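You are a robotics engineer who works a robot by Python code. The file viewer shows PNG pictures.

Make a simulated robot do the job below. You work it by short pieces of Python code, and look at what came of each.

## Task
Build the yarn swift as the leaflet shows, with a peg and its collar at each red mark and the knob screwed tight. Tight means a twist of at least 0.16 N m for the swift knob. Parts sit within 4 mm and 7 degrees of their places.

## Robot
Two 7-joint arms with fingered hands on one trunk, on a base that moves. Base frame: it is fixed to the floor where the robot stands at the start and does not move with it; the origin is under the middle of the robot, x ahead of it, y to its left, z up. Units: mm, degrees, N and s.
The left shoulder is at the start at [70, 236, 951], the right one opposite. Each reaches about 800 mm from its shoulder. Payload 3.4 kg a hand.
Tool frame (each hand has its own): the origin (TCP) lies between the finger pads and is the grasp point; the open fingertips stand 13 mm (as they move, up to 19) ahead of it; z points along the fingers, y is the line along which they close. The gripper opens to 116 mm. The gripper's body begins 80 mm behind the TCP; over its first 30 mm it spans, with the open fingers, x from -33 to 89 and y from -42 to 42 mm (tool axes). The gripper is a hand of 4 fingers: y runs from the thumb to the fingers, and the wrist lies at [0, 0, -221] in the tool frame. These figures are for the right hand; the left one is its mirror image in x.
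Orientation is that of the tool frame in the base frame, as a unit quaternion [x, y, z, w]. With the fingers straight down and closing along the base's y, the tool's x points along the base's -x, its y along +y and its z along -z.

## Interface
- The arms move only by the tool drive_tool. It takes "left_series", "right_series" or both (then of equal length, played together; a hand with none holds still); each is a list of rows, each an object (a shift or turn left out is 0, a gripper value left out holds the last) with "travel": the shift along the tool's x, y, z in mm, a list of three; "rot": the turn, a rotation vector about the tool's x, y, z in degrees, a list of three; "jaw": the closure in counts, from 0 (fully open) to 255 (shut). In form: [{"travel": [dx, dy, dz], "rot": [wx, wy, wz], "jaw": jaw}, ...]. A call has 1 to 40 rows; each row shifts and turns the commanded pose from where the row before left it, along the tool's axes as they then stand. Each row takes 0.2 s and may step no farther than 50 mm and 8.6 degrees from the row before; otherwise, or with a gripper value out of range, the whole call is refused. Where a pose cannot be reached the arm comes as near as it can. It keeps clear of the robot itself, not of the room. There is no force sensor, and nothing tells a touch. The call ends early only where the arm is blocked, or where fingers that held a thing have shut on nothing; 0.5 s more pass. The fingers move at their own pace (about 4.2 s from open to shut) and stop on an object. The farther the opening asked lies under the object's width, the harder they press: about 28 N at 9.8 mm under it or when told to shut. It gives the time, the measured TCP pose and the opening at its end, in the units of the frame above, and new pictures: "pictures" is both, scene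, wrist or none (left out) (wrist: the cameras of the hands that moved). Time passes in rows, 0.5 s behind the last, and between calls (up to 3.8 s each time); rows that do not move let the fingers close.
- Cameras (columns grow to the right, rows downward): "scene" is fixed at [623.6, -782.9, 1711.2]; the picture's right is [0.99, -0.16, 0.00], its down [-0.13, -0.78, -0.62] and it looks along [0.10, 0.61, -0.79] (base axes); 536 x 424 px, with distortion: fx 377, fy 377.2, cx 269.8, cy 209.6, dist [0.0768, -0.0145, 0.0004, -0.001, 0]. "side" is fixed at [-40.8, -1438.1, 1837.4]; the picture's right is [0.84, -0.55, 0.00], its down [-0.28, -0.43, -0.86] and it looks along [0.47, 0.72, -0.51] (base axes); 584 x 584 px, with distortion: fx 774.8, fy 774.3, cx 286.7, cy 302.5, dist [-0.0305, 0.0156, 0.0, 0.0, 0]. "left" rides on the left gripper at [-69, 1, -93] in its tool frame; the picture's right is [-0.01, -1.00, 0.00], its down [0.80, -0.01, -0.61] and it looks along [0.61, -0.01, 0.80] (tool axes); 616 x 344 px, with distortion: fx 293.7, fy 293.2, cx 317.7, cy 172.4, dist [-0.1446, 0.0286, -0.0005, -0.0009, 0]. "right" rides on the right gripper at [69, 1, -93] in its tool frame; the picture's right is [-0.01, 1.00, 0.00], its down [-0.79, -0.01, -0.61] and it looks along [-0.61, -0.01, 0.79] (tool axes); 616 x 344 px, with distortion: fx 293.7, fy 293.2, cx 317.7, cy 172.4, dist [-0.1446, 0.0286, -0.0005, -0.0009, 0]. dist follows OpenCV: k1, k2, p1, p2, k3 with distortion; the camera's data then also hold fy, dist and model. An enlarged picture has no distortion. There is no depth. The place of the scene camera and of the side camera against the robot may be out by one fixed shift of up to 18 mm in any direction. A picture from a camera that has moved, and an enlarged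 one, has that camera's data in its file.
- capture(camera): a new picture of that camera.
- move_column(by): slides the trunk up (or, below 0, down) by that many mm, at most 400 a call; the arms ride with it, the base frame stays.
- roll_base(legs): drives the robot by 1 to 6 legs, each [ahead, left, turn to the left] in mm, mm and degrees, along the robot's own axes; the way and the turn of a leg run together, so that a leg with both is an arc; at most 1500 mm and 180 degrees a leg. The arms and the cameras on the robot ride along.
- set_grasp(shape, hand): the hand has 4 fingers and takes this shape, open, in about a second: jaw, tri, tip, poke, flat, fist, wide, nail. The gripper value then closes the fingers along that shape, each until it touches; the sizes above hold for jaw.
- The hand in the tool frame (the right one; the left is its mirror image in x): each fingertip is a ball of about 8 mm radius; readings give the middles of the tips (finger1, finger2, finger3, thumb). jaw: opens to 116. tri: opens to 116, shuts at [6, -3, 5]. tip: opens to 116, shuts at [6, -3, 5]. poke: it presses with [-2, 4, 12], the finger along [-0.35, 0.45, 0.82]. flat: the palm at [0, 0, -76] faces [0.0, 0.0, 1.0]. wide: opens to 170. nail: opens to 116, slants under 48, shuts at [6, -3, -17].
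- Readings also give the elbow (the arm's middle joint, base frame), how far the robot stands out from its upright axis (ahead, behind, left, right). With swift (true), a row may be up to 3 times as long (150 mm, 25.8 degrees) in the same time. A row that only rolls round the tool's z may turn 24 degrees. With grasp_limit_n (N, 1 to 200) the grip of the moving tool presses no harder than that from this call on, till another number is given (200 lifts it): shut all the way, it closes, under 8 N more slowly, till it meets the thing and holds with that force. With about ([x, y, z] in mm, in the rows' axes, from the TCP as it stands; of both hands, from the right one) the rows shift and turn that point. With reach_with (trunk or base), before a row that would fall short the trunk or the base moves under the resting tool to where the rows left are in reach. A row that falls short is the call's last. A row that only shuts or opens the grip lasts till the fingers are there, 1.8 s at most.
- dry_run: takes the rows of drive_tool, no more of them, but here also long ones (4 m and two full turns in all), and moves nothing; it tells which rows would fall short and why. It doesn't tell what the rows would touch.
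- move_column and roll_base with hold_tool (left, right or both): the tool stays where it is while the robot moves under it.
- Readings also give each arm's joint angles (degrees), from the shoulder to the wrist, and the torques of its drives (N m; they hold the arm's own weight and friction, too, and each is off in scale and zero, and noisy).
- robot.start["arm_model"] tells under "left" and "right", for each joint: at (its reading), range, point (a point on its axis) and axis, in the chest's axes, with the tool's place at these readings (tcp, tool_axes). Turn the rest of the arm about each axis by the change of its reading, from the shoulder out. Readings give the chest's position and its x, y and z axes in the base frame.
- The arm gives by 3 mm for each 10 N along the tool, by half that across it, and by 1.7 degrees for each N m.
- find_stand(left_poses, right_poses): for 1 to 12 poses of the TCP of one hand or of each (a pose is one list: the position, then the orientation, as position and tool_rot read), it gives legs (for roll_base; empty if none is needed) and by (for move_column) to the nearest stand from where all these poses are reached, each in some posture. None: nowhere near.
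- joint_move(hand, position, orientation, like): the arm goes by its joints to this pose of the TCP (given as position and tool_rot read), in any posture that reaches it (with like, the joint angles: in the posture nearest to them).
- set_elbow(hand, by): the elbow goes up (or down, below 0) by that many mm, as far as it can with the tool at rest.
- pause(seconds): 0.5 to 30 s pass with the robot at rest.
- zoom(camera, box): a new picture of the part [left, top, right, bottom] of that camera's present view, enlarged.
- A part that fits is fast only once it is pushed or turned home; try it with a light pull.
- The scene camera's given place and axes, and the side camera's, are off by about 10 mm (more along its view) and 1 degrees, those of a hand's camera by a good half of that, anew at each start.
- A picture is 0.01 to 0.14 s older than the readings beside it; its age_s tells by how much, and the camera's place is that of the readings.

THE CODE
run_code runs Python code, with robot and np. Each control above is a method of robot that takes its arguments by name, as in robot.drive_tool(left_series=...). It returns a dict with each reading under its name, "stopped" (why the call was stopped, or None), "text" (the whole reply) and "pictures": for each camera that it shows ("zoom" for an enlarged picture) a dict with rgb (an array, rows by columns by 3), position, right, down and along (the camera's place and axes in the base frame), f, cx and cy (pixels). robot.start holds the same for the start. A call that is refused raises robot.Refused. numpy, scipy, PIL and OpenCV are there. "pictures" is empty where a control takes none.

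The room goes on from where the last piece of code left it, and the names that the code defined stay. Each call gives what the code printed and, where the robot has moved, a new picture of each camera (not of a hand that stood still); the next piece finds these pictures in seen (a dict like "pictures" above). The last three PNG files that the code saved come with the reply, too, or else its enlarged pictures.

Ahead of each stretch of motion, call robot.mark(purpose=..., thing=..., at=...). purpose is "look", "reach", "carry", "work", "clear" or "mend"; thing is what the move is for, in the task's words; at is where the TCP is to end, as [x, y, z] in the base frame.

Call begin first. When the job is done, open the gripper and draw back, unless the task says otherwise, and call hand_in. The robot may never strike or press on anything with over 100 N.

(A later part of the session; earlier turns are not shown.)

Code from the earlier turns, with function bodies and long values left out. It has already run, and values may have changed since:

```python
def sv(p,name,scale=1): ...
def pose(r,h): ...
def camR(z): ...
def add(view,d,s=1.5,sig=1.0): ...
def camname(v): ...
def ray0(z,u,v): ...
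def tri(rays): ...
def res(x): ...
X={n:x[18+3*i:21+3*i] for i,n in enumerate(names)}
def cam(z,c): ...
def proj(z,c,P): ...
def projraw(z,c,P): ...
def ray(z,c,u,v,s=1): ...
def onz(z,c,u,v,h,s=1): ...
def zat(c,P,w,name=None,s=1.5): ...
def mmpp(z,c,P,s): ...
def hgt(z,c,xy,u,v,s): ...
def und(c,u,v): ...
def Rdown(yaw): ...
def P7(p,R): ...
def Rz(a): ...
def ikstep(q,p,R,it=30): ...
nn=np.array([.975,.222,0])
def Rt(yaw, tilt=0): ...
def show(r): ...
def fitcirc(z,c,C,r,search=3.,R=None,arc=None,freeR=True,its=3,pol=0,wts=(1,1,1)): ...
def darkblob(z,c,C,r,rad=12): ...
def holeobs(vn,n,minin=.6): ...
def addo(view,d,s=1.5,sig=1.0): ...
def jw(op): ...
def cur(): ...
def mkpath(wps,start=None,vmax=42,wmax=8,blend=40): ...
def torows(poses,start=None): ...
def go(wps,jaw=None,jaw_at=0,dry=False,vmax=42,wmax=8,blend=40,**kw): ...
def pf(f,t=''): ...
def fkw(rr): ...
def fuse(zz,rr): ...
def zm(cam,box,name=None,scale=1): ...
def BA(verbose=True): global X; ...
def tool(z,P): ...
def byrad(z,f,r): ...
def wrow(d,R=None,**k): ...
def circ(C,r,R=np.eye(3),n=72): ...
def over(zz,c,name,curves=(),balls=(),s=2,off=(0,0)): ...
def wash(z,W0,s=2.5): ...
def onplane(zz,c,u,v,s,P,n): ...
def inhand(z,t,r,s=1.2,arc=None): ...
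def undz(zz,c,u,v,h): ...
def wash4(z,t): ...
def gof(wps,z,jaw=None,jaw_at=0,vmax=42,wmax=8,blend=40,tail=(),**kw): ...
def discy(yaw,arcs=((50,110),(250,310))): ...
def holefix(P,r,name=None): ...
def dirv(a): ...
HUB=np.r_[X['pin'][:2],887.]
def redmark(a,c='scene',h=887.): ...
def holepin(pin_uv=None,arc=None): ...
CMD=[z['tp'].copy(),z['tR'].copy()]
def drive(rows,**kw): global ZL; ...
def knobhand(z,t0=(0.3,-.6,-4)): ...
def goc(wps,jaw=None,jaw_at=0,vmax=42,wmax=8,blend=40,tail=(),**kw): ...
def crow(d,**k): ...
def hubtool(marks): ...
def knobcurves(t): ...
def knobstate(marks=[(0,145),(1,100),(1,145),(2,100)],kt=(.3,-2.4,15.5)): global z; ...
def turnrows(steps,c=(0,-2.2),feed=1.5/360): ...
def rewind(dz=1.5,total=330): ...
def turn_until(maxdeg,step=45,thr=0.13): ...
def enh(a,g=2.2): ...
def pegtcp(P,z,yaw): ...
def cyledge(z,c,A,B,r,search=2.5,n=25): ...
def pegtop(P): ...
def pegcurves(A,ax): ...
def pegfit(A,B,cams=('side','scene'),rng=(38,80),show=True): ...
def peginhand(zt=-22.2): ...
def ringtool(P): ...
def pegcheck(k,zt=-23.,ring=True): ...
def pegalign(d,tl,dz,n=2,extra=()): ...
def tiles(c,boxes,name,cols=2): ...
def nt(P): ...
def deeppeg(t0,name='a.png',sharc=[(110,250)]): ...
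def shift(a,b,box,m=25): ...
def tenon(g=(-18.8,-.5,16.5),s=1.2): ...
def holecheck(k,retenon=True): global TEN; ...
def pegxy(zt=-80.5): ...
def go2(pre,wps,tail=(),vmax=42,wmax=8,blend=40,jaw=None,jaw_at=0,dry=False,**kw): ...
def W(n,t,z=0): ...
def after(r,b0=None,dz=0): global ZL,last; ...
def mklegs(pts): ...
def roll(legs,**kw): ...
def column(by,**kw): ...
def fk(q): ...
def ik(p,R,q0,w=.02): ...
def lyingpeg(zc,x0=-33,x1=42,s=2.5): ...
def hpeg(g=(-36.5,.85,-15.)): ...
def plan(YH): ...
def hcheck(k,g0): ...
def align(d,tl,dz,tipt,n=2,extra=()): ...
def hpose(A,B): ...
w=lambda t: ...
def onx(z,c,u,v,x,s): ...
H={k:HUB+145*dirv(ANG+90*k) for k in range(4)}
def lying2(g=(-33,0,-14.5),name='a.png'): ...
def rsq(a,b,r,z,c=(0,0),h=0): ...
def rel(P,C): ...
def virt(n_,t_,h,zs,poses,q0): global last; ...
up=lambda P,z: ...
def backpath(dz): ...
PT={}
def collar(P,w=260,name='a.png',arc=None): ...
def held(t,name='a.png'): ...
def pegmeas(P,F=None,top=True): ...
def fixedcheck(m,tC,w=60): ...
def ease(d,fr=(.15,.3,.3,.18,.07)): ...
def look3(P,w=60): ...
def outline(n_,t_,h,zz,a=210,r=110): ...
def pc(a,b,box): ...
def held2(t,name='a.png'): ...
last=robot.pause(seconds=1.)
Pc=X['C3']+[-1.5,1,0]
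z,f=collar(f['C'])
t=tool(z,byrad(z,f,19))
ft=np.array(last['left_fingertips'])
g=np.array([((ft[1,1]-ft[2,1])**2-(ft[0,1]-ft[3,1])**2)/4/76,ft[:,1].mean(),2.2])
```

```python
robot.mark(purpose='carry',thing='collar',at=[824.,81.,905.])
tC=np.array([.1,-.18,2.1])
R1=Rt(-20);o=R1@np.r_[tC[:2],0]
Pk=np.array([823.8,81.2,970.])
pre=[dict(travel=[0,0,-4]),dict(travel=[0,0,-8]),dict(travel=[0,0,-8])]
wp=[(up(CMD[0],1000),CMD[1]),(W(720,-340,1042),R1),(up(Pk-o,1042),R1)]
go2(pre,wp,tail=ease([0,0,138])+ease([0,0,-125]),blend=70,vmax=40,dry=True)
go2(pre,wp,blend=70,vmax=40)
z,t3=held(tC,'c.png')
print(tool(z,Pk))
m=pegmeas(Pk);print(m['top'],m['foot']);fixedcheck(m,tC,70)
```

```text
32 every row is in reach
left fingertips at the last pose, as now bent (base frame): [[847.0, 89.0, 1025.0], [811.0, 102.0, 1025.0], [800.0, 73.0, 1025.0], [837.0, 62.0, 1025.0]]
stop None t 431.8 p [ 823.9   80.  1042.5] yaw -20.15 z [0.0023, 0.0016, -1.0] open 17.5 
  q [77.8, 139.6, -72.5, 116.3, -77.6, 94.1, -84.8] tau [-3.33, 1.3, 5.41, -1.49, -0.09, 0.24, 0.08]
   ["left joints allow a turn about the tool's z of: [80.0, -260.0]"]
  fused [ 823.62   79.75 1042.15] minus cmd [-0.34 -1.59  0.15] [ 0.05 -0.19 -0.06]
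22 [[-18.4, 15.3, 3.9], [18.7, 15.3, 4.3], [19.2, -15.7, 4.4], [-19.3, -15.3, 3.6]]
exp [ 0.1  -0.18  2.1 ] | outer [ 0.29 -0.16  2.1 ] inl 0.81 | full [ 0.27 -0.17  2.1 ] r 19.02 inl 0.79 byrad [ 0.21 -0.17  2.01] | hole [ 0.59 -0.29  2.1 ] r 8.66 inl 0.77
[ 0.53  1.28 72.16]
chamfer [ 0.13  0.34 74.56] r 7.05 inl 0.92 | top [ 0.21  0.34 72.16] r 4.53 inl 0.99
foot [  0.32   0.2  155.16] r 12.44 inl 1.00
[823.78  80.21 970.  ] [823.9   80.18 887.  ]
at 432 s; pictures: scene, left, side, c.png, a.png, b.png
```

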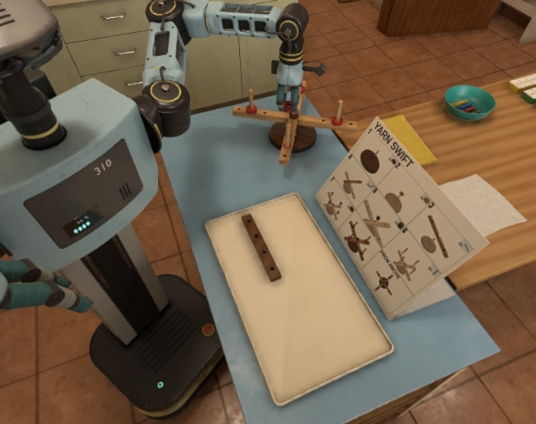

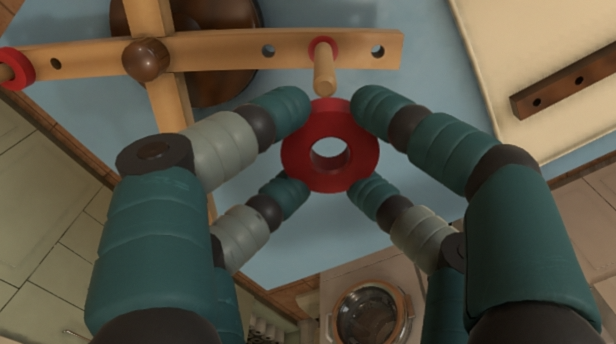

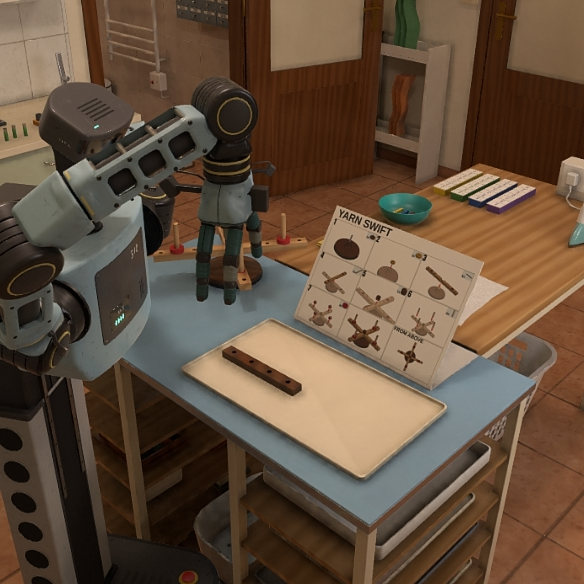

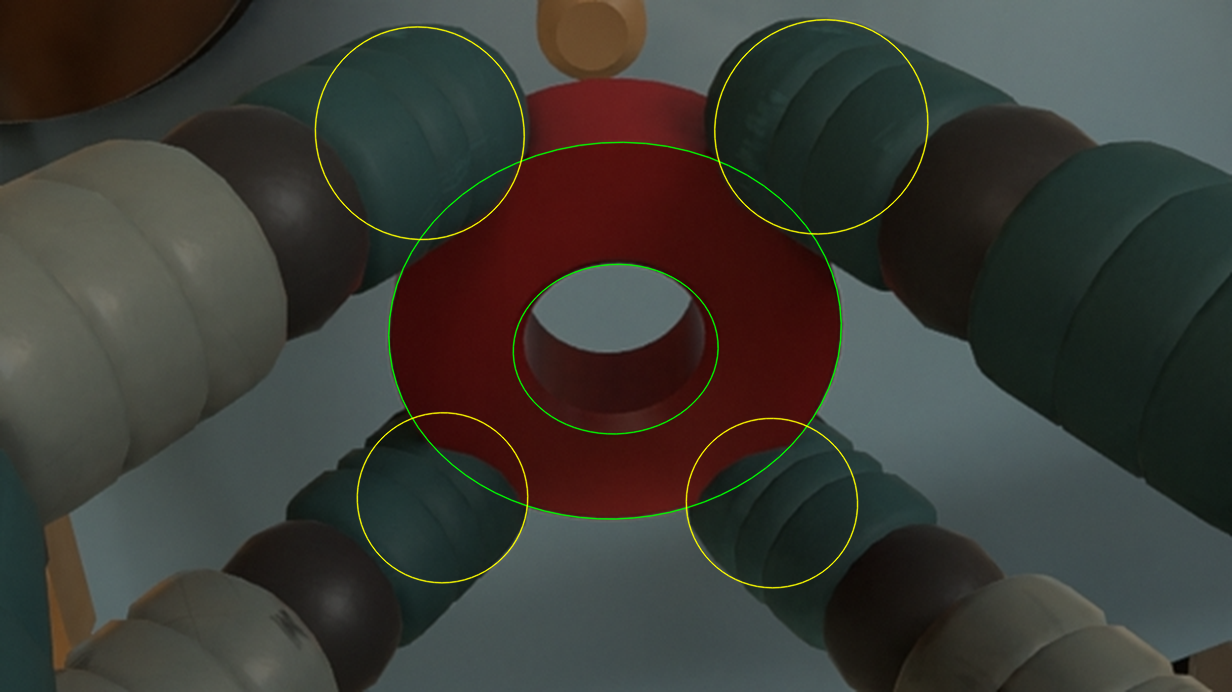

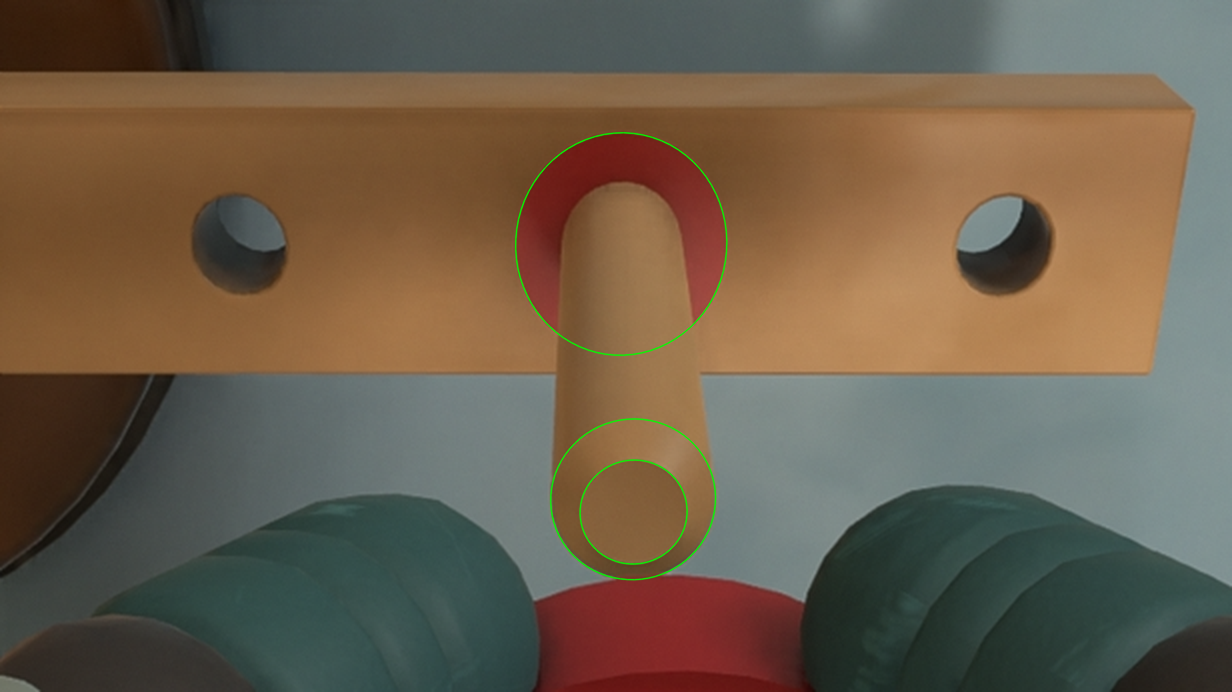

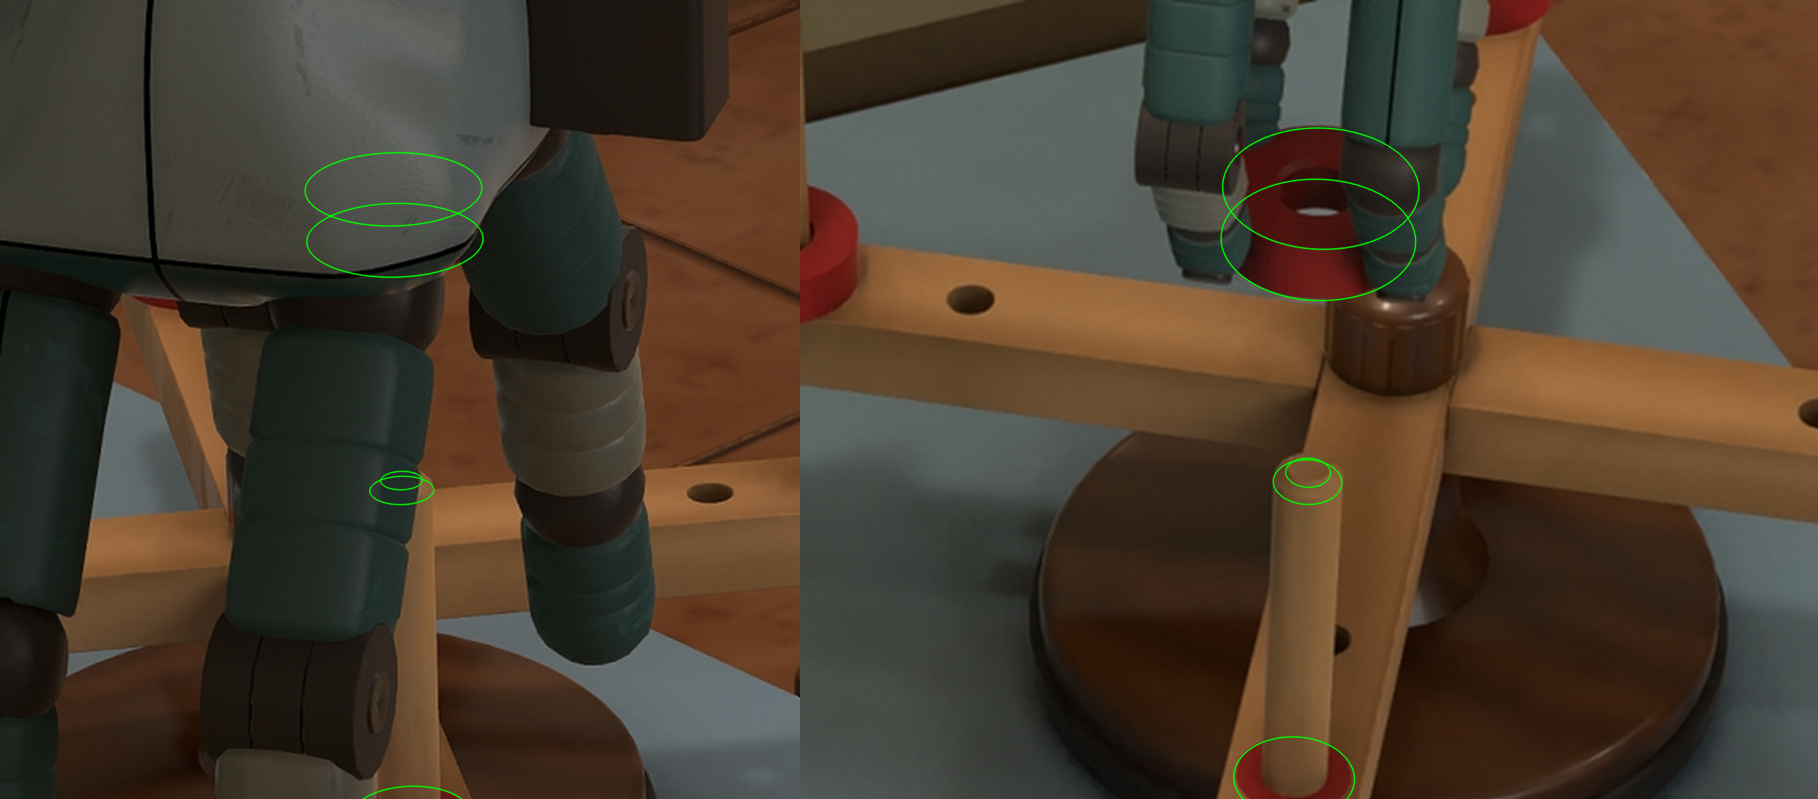

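```python
drive(ease([-.5,.5,53.5]))
m2=pegmeas(m['top'],m['foot'],top=False)
tp=tool(m2['z'],m2['foot']+m['top']-m['foot']);d=tp-t3;print('top now',tp,'collar',t3)
zat('left',ZL['tp']+ZL['tR']@tC,140,'c.png',1.3)
assert np.linalg.norm(d[:2])<2 and tp[2]>16
drive([dict(travel=[float(d[0]*.5),float(d[1]*.5),2.5]),dict(travel=[0,0,4]),dict(travel=[0,0,5]),dict(travel=[0,0,9])])
m2=pegmeas(m['top'],m['foot'],top=False)
z,t4=held(tC,'a.png')
fixedcheck(m,tC,60)
```

```text
stop None t 433.4 p [825.2  82.  987.5] yaw -20.15 z [0.0023, 0.0016, -1.0] open 17.0 
  q [79.1, 139.6, -82.7, 117.7, -82.8, 86.1, -85.0] tau [-3.04, 1.29, 5.36, -1.11, -0.23, 0.08, -0.03]
   ["left joints allow a turn about the tool's z of: [80.0, -260.0]"]
  fused [825.21  82.29 987.76] minus cmd [ 0.61  0.66 -0.74] [ 0.06 -0.1  -0.12]
foot [  0.55  -2.29 100.75] r 12.47 inl 1.00
top now [ 0.57 -2.18 17.75] collar [ 0.21 -0.17  2.01]
Traceback (most recent call last):
  File "code208", line 5, in <module>
    assert np.linalg.norm(d[:2])<2 and tp[2]>16
           ^^^^^^^^^^^^^^^^^^^^^^^^^^^^^^^^^^^^
AssertionError
at 433 s; pictures: scene, left, side, a.png, c.png
```

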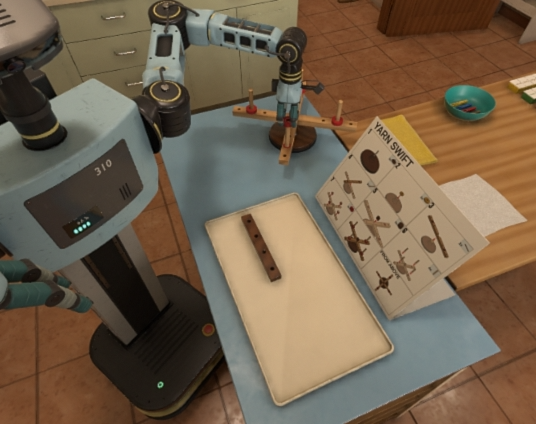

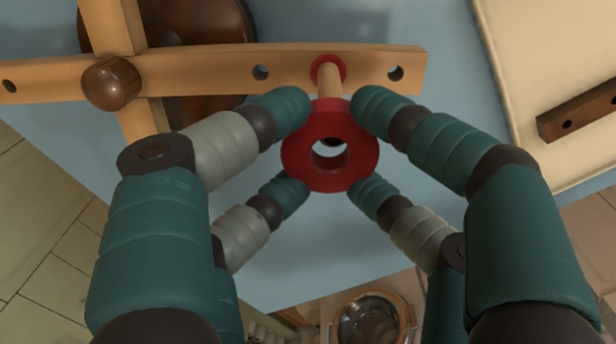

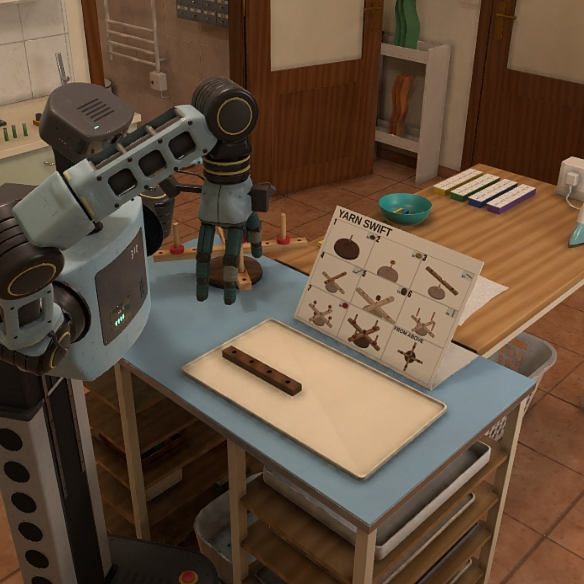

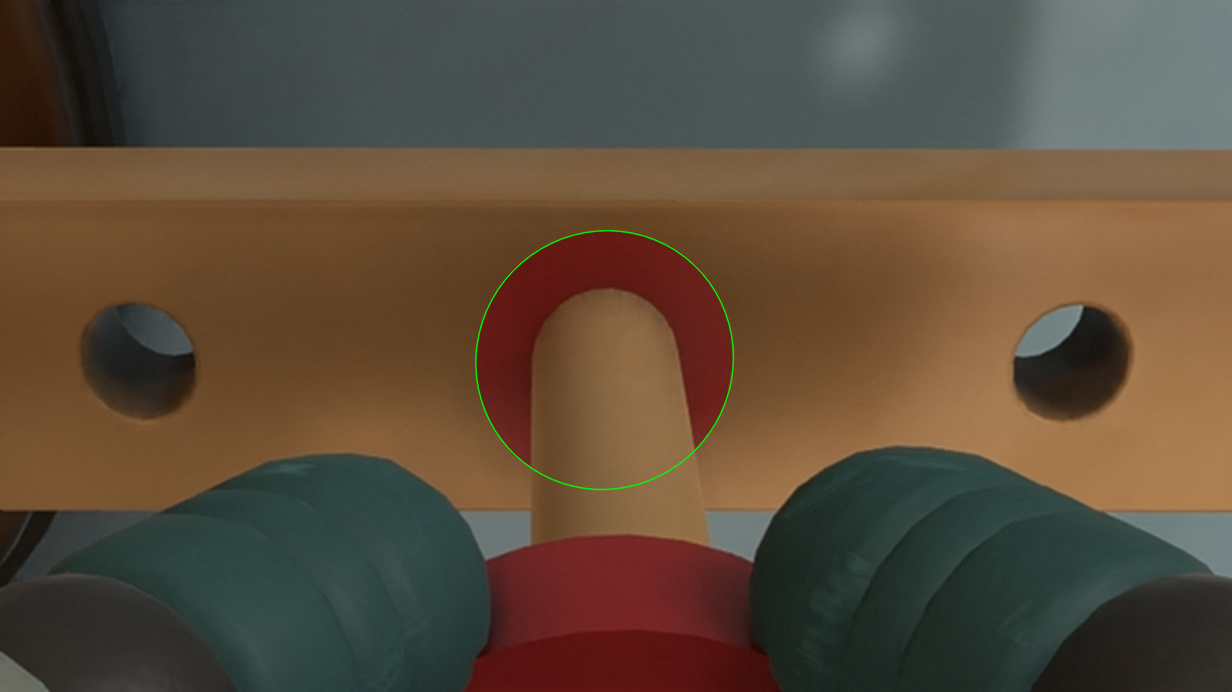

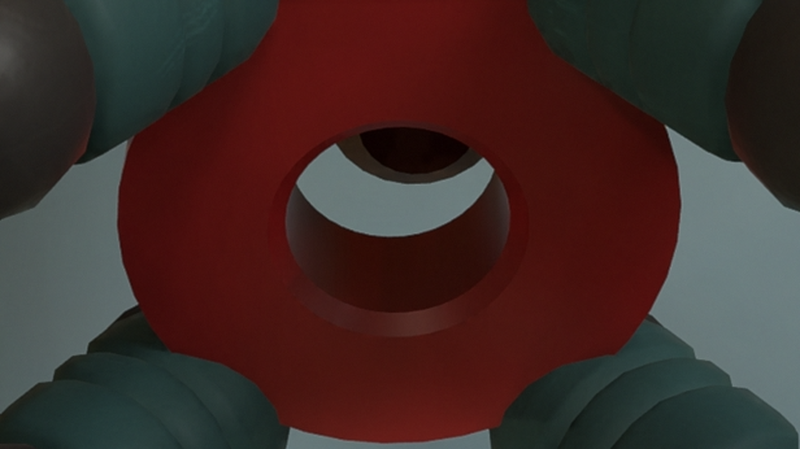

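```python
drive([dict(travel=[.3,-1.5,1.]),dict(travel=[0,0,2.5]),dict(travel=[0,0,4]),dict(travel=[0,0,5]),dict(travel=[0,0,7.5])])
m2=pegmeas(m['top'],m['foot'],top=False)
z,t4=held(tC,'a.png')
fixedcheck(m,tC,60)
```

```text
stop None t 435.0 p [823.5  80.3 968.6] yaw -20.15 z [0.0023, 0.0016, -1.0] open 17.1 
  q [78.9, 139.3, -86.1, 118.4, -84.4, 82.8, -84.4] tau [-3.3, 1.57, 5.0, -1.11, -0.12, 0.14, -0.01]
   ["left joints allow a turn about the tool's z of: [80.0, -260.0]"]
  fused [823.49  81.04 968.57] minus cmd [-0.31  0.71  0.07] [ 0.01 -0.14 -0.11]
foot [ 0.37  0.01 81.57] r 12.49 inl 1.00
exp [ 0.1  -0.18  2.1 ] | outer [ 0.22 -0.21  2.1 ] inl 0.80 | full [ 0.2  -0.22  2.1 ] r 19.03 inl 0.79 byrad [ 0.11 -0.21  1.97] | hole [ 0.05 -0.31  2.1 ] r 8.76 inl 0.90
at 435 s; pictures: scene, left, side, a.png, b.png
```

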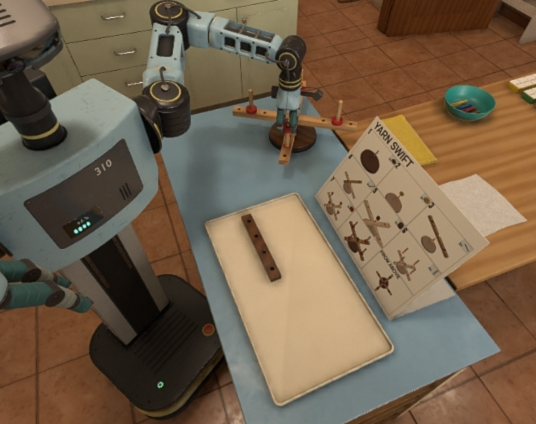

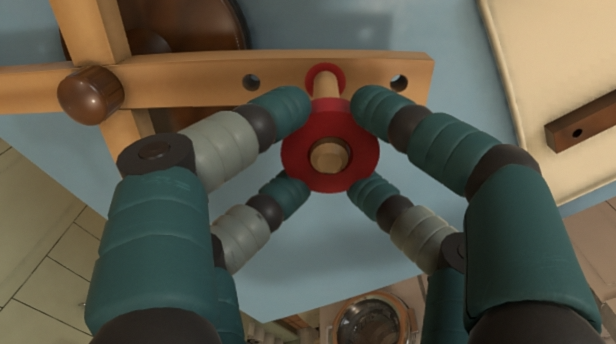

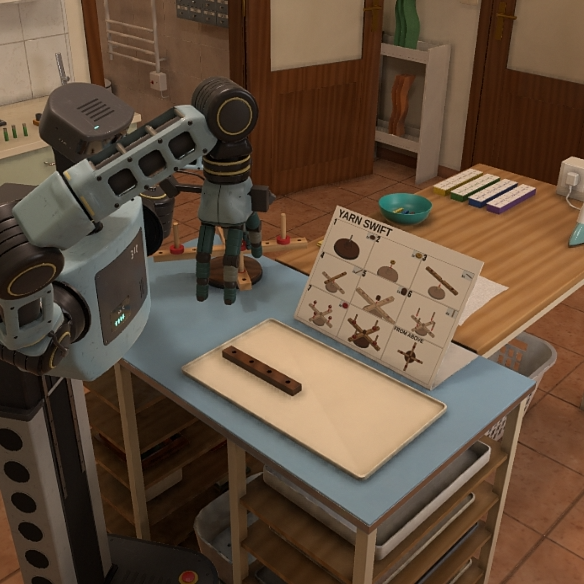

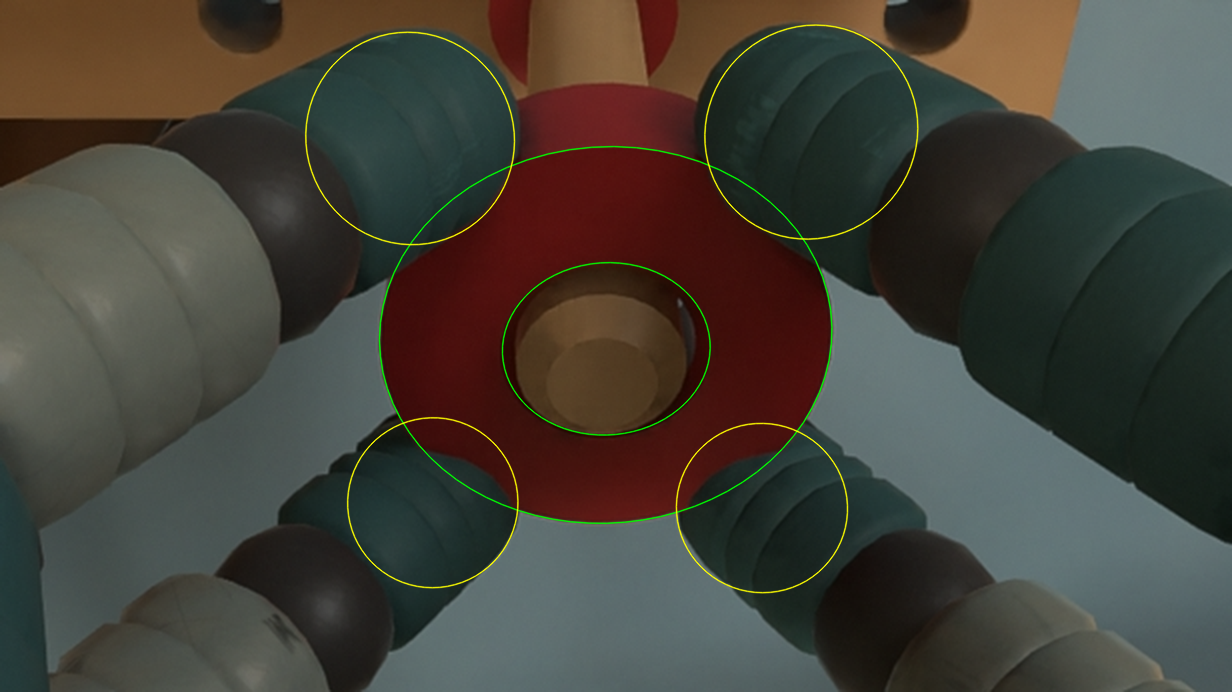

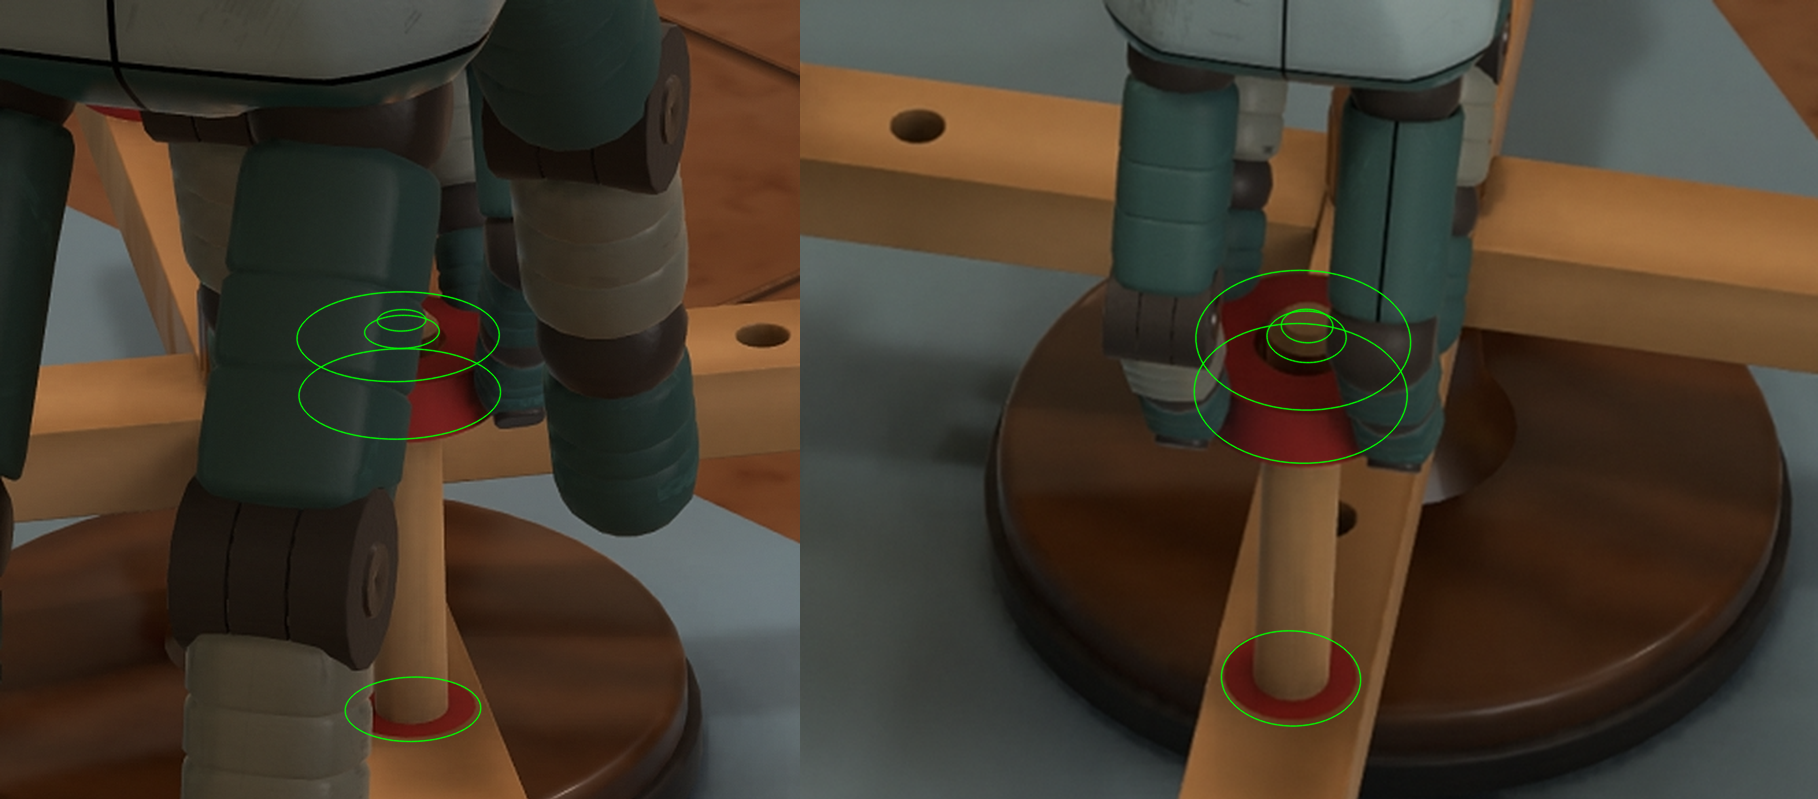

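```python
rows=ease([0,.1,63.5],fr=(.1,.2,.22,.2,.15,.09,.04))
txt=robot.dry_run(left_series=rows+ease([0,0,-135]))['text'];print(txt[:60]);assert txt.startswith('every')
drive(rows)
look3(m['foot']+[0,0,40])
```

```text
every row is in reach
left fingertips at the last pose, as n
stop None t 437.0 p [824.   80.5 904.5] yaw -20.15 z [0.0003, 0.002, -1.0] open 17.1 
  q [79.4, 136.3, -97.7, 117.0, -90.1, 72.9, -83.3] tau [-3.51, 1.58, 5.04, -0.82, -0.14, 0.14, -0.01]
   ["left joints allow a turn about the tool's z of: [80.0, -250.0]"]
  fused [823.69  80.   904.11] minus cmd [-0.14 -0.42 -0.89] [ 0.03 -0.08 -0.11]
at 437 s; pictures: scene, left, side, b.png
```

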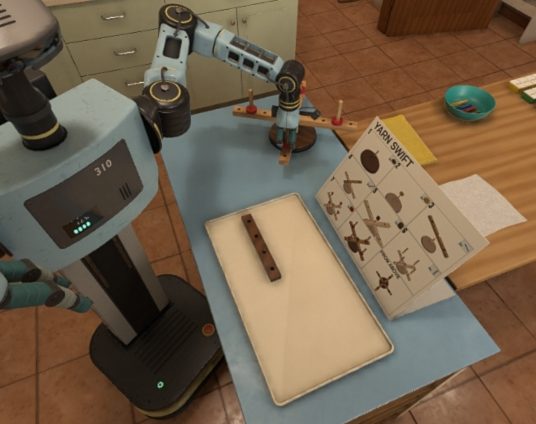

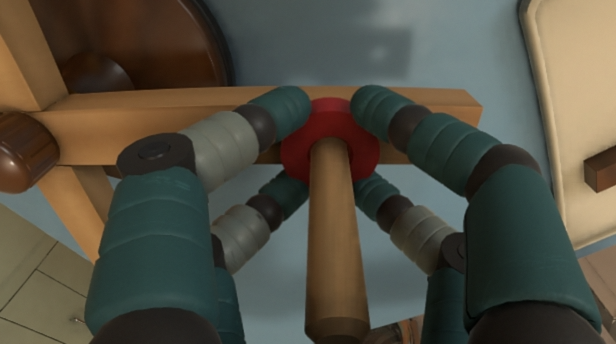

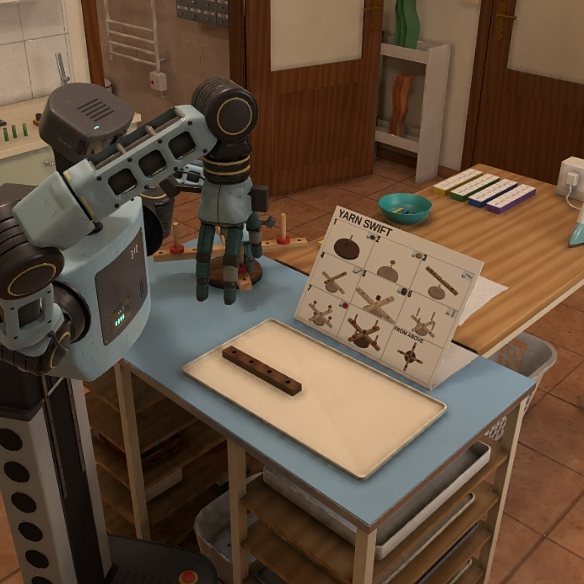

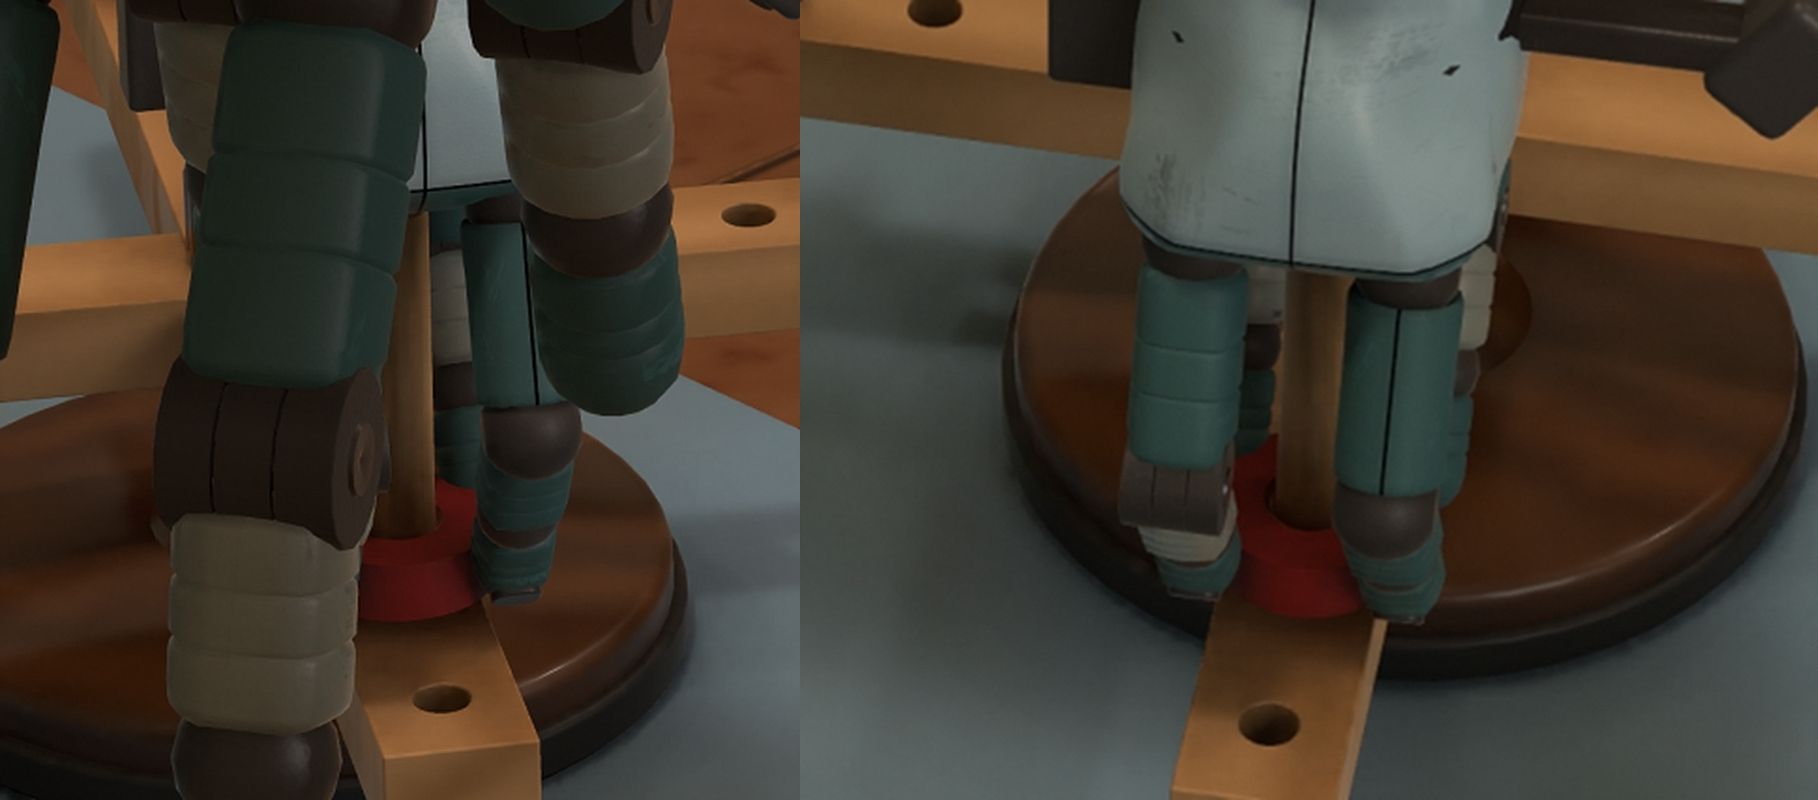

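```python
robot.mark(purpose='clear',thing='collar',at=[824.,80.,1050.])
drive([dict(jaw=jw(38))])
assert last['left_opening']>33
go2([],[(up(CMD[0],1050),CMD[1])],jaw=jw(80),vmax=35)
zr=zm('right',[0,0,616,344],'a.png',1.6)
for n_,t_ in [(50,-258)]:
    over(zr,'right','a.png',[outline(n_,t_,-46.8,0,a=263),circ(W(50,-258),600)],s=1.6)
zs_=zm('scene',[0,0,536,424]);over(zs_,'scene','b.png',[outline(50,-258,-46.8,0,a=263)],s=1.6)
```

```text
stop None t 438.0 p [824.1  80.5 904.7] yaw -20.15 z [0.0023, 0.0016, -1.0] open 40.2 
  q [79.4, 136.3, -97.7, 117.0, -90.0, 72.9, -83.3] tau [-3.38, 1.34, 4.97, -0.99, -0.17, 0.16, 0.0]
   ["left joints allow a turn about the tool's z of: [80.0, -250.0]"]
  fused [823.79  79.99 904.22] minus cmd [-0.04 -0.43 -0.78] [ 0.01 -0.15 -0.11]
stop None t 440.0 p [ 822.6   79.9 1050.6] yaw -20.15 z [0.0023, 0.0016, -1.0] open 79.2 
  q [77.5, 139.4, -70.8, 115.8, -76.8, 95.4, -84.8] tau [-4.21, 1.15, 5.24, -1.69, -0.06, 0.23, 0.02]
   ["left joints allow a turn about the tool's z of: [90.0, -260.0]"]
  fused [ 823.53   79.9  1050.75] minus cmd [-0.31 -0.52  0.75] [ 0.03 -0.19 -0.09]
7 [[-19.3, 48.2, 3.7], [19.4, 47.9, 4.6], [19.2, -47.9, 3.6], [-17.7, -47.7, 6.1]]
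at 440 s; pictures: scene, left, side, a.png, b.png
```

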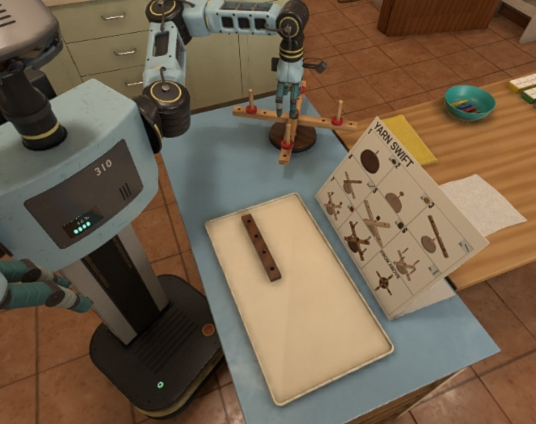

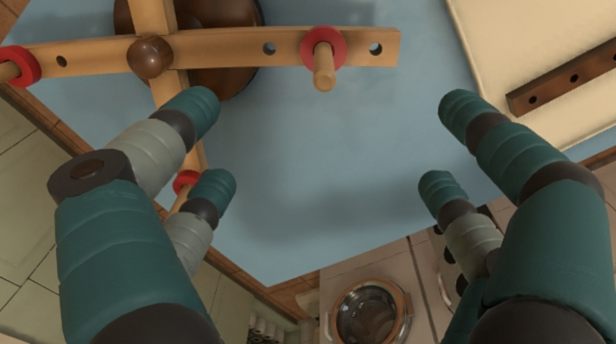

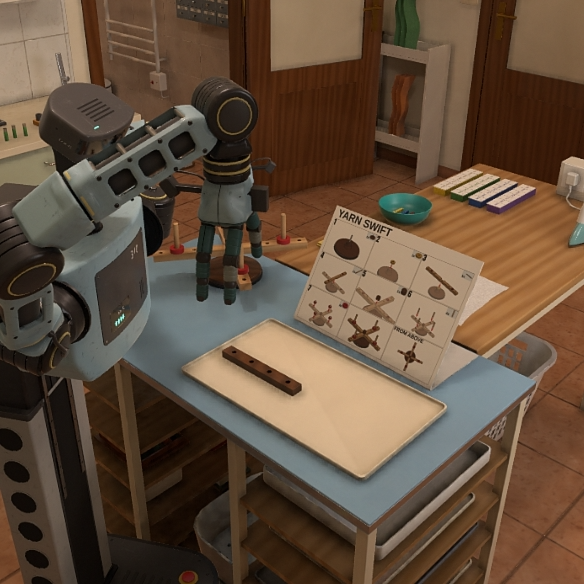

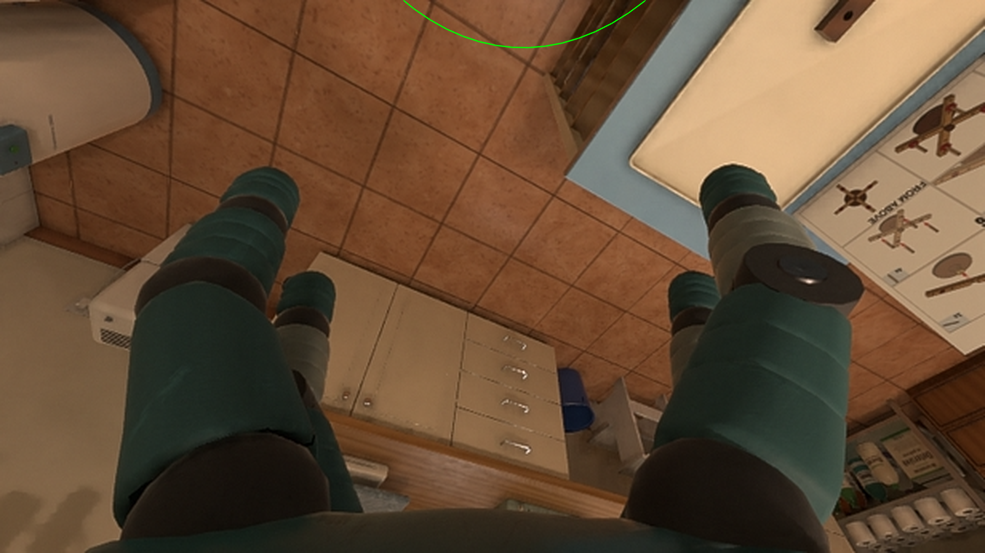

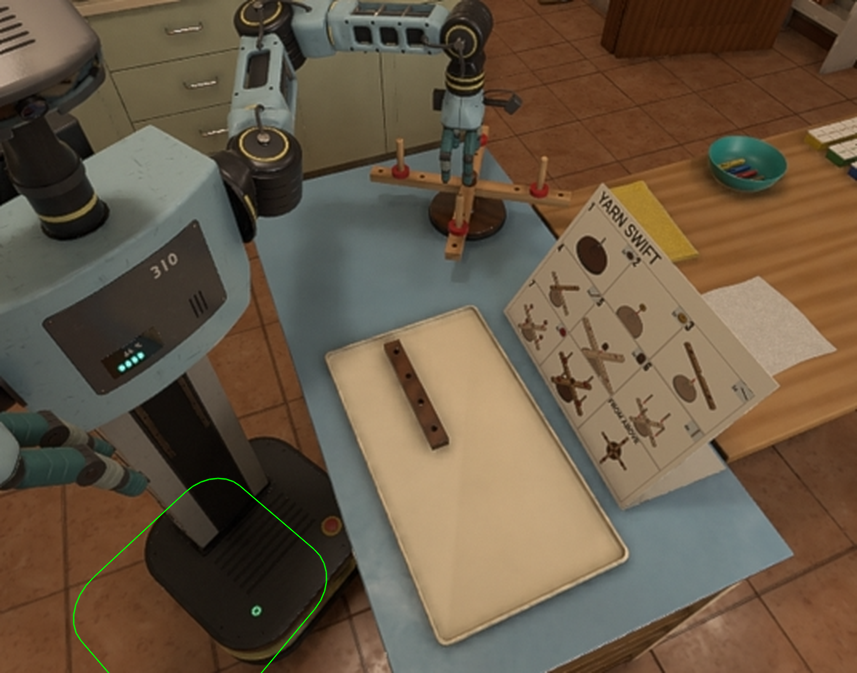

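```python
robot.mark(purpose='clear',thing='yarn swift',at=[float(a) for a in ZL['tp']-200*np.r_[nn[:2],0]])
roll(mklegs([(47,-258,None)]))
Hc=np.r_[np.array(HUB)[:2],905]
za=zat('side',Hc,180,'a.png',2);zb=zat('scene',Hc,150,'b.png',2.2)
for k in range(4):
    A,ax,zs=pegfit(np.r_[PT[k][0][:2],970],np.r_[PT[k][1][:2],887],rng=(8,55),show=False)
    F=A+ax*83;out=[]
    for c in('side','scene'):
        f=fitcirc(zs[c],c,np.r_[F[:2],899],19,2.5,freeR=False);o_,_=cam(zs[c],c);out.append((o_,(f['C']-o_)/np.linalg.norm(f['C']-o_)))
    print(k,'foot radius %.1f'%np.linalg.norm(F[:2]-Hc[:2]),'tilt %.1f'%np.degrees(np.arccos(-ax[2])),'collar top',tri(out),'peg foot',F[:2])
```

```text
stop None t 442.4 base [103.2, -243.5, -46.9] [  47. -260.    0.] tcp [ 625.39   34.35 1049.76] minus cmd [-3.63  1.24 -0.24] q [77.5, 139.4, -70.8, 115.8, -76.8, 95.4, -84.8]
0 foot radius 144.8 tilt 0.1 collar top [1007.68  164.36  898.93] peg foot [1008.21  165.38]
1 foot radius 144.8 tilt 0.7 collar top [921.16 353.37 899.02] peg foot [921.42 354.31]
2 foot radius 145.8 tilt 0.3 collar top [736.28 269.34 899.16] peg foot [736.75 268.93]
3 foot radius 145.7 tilt 0.5 collar top [824.18  80.33 898.93] peg foot [824.51  80.4 ]
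at 442 s; pictures: scene, right, left, side, a.png, b.png
```

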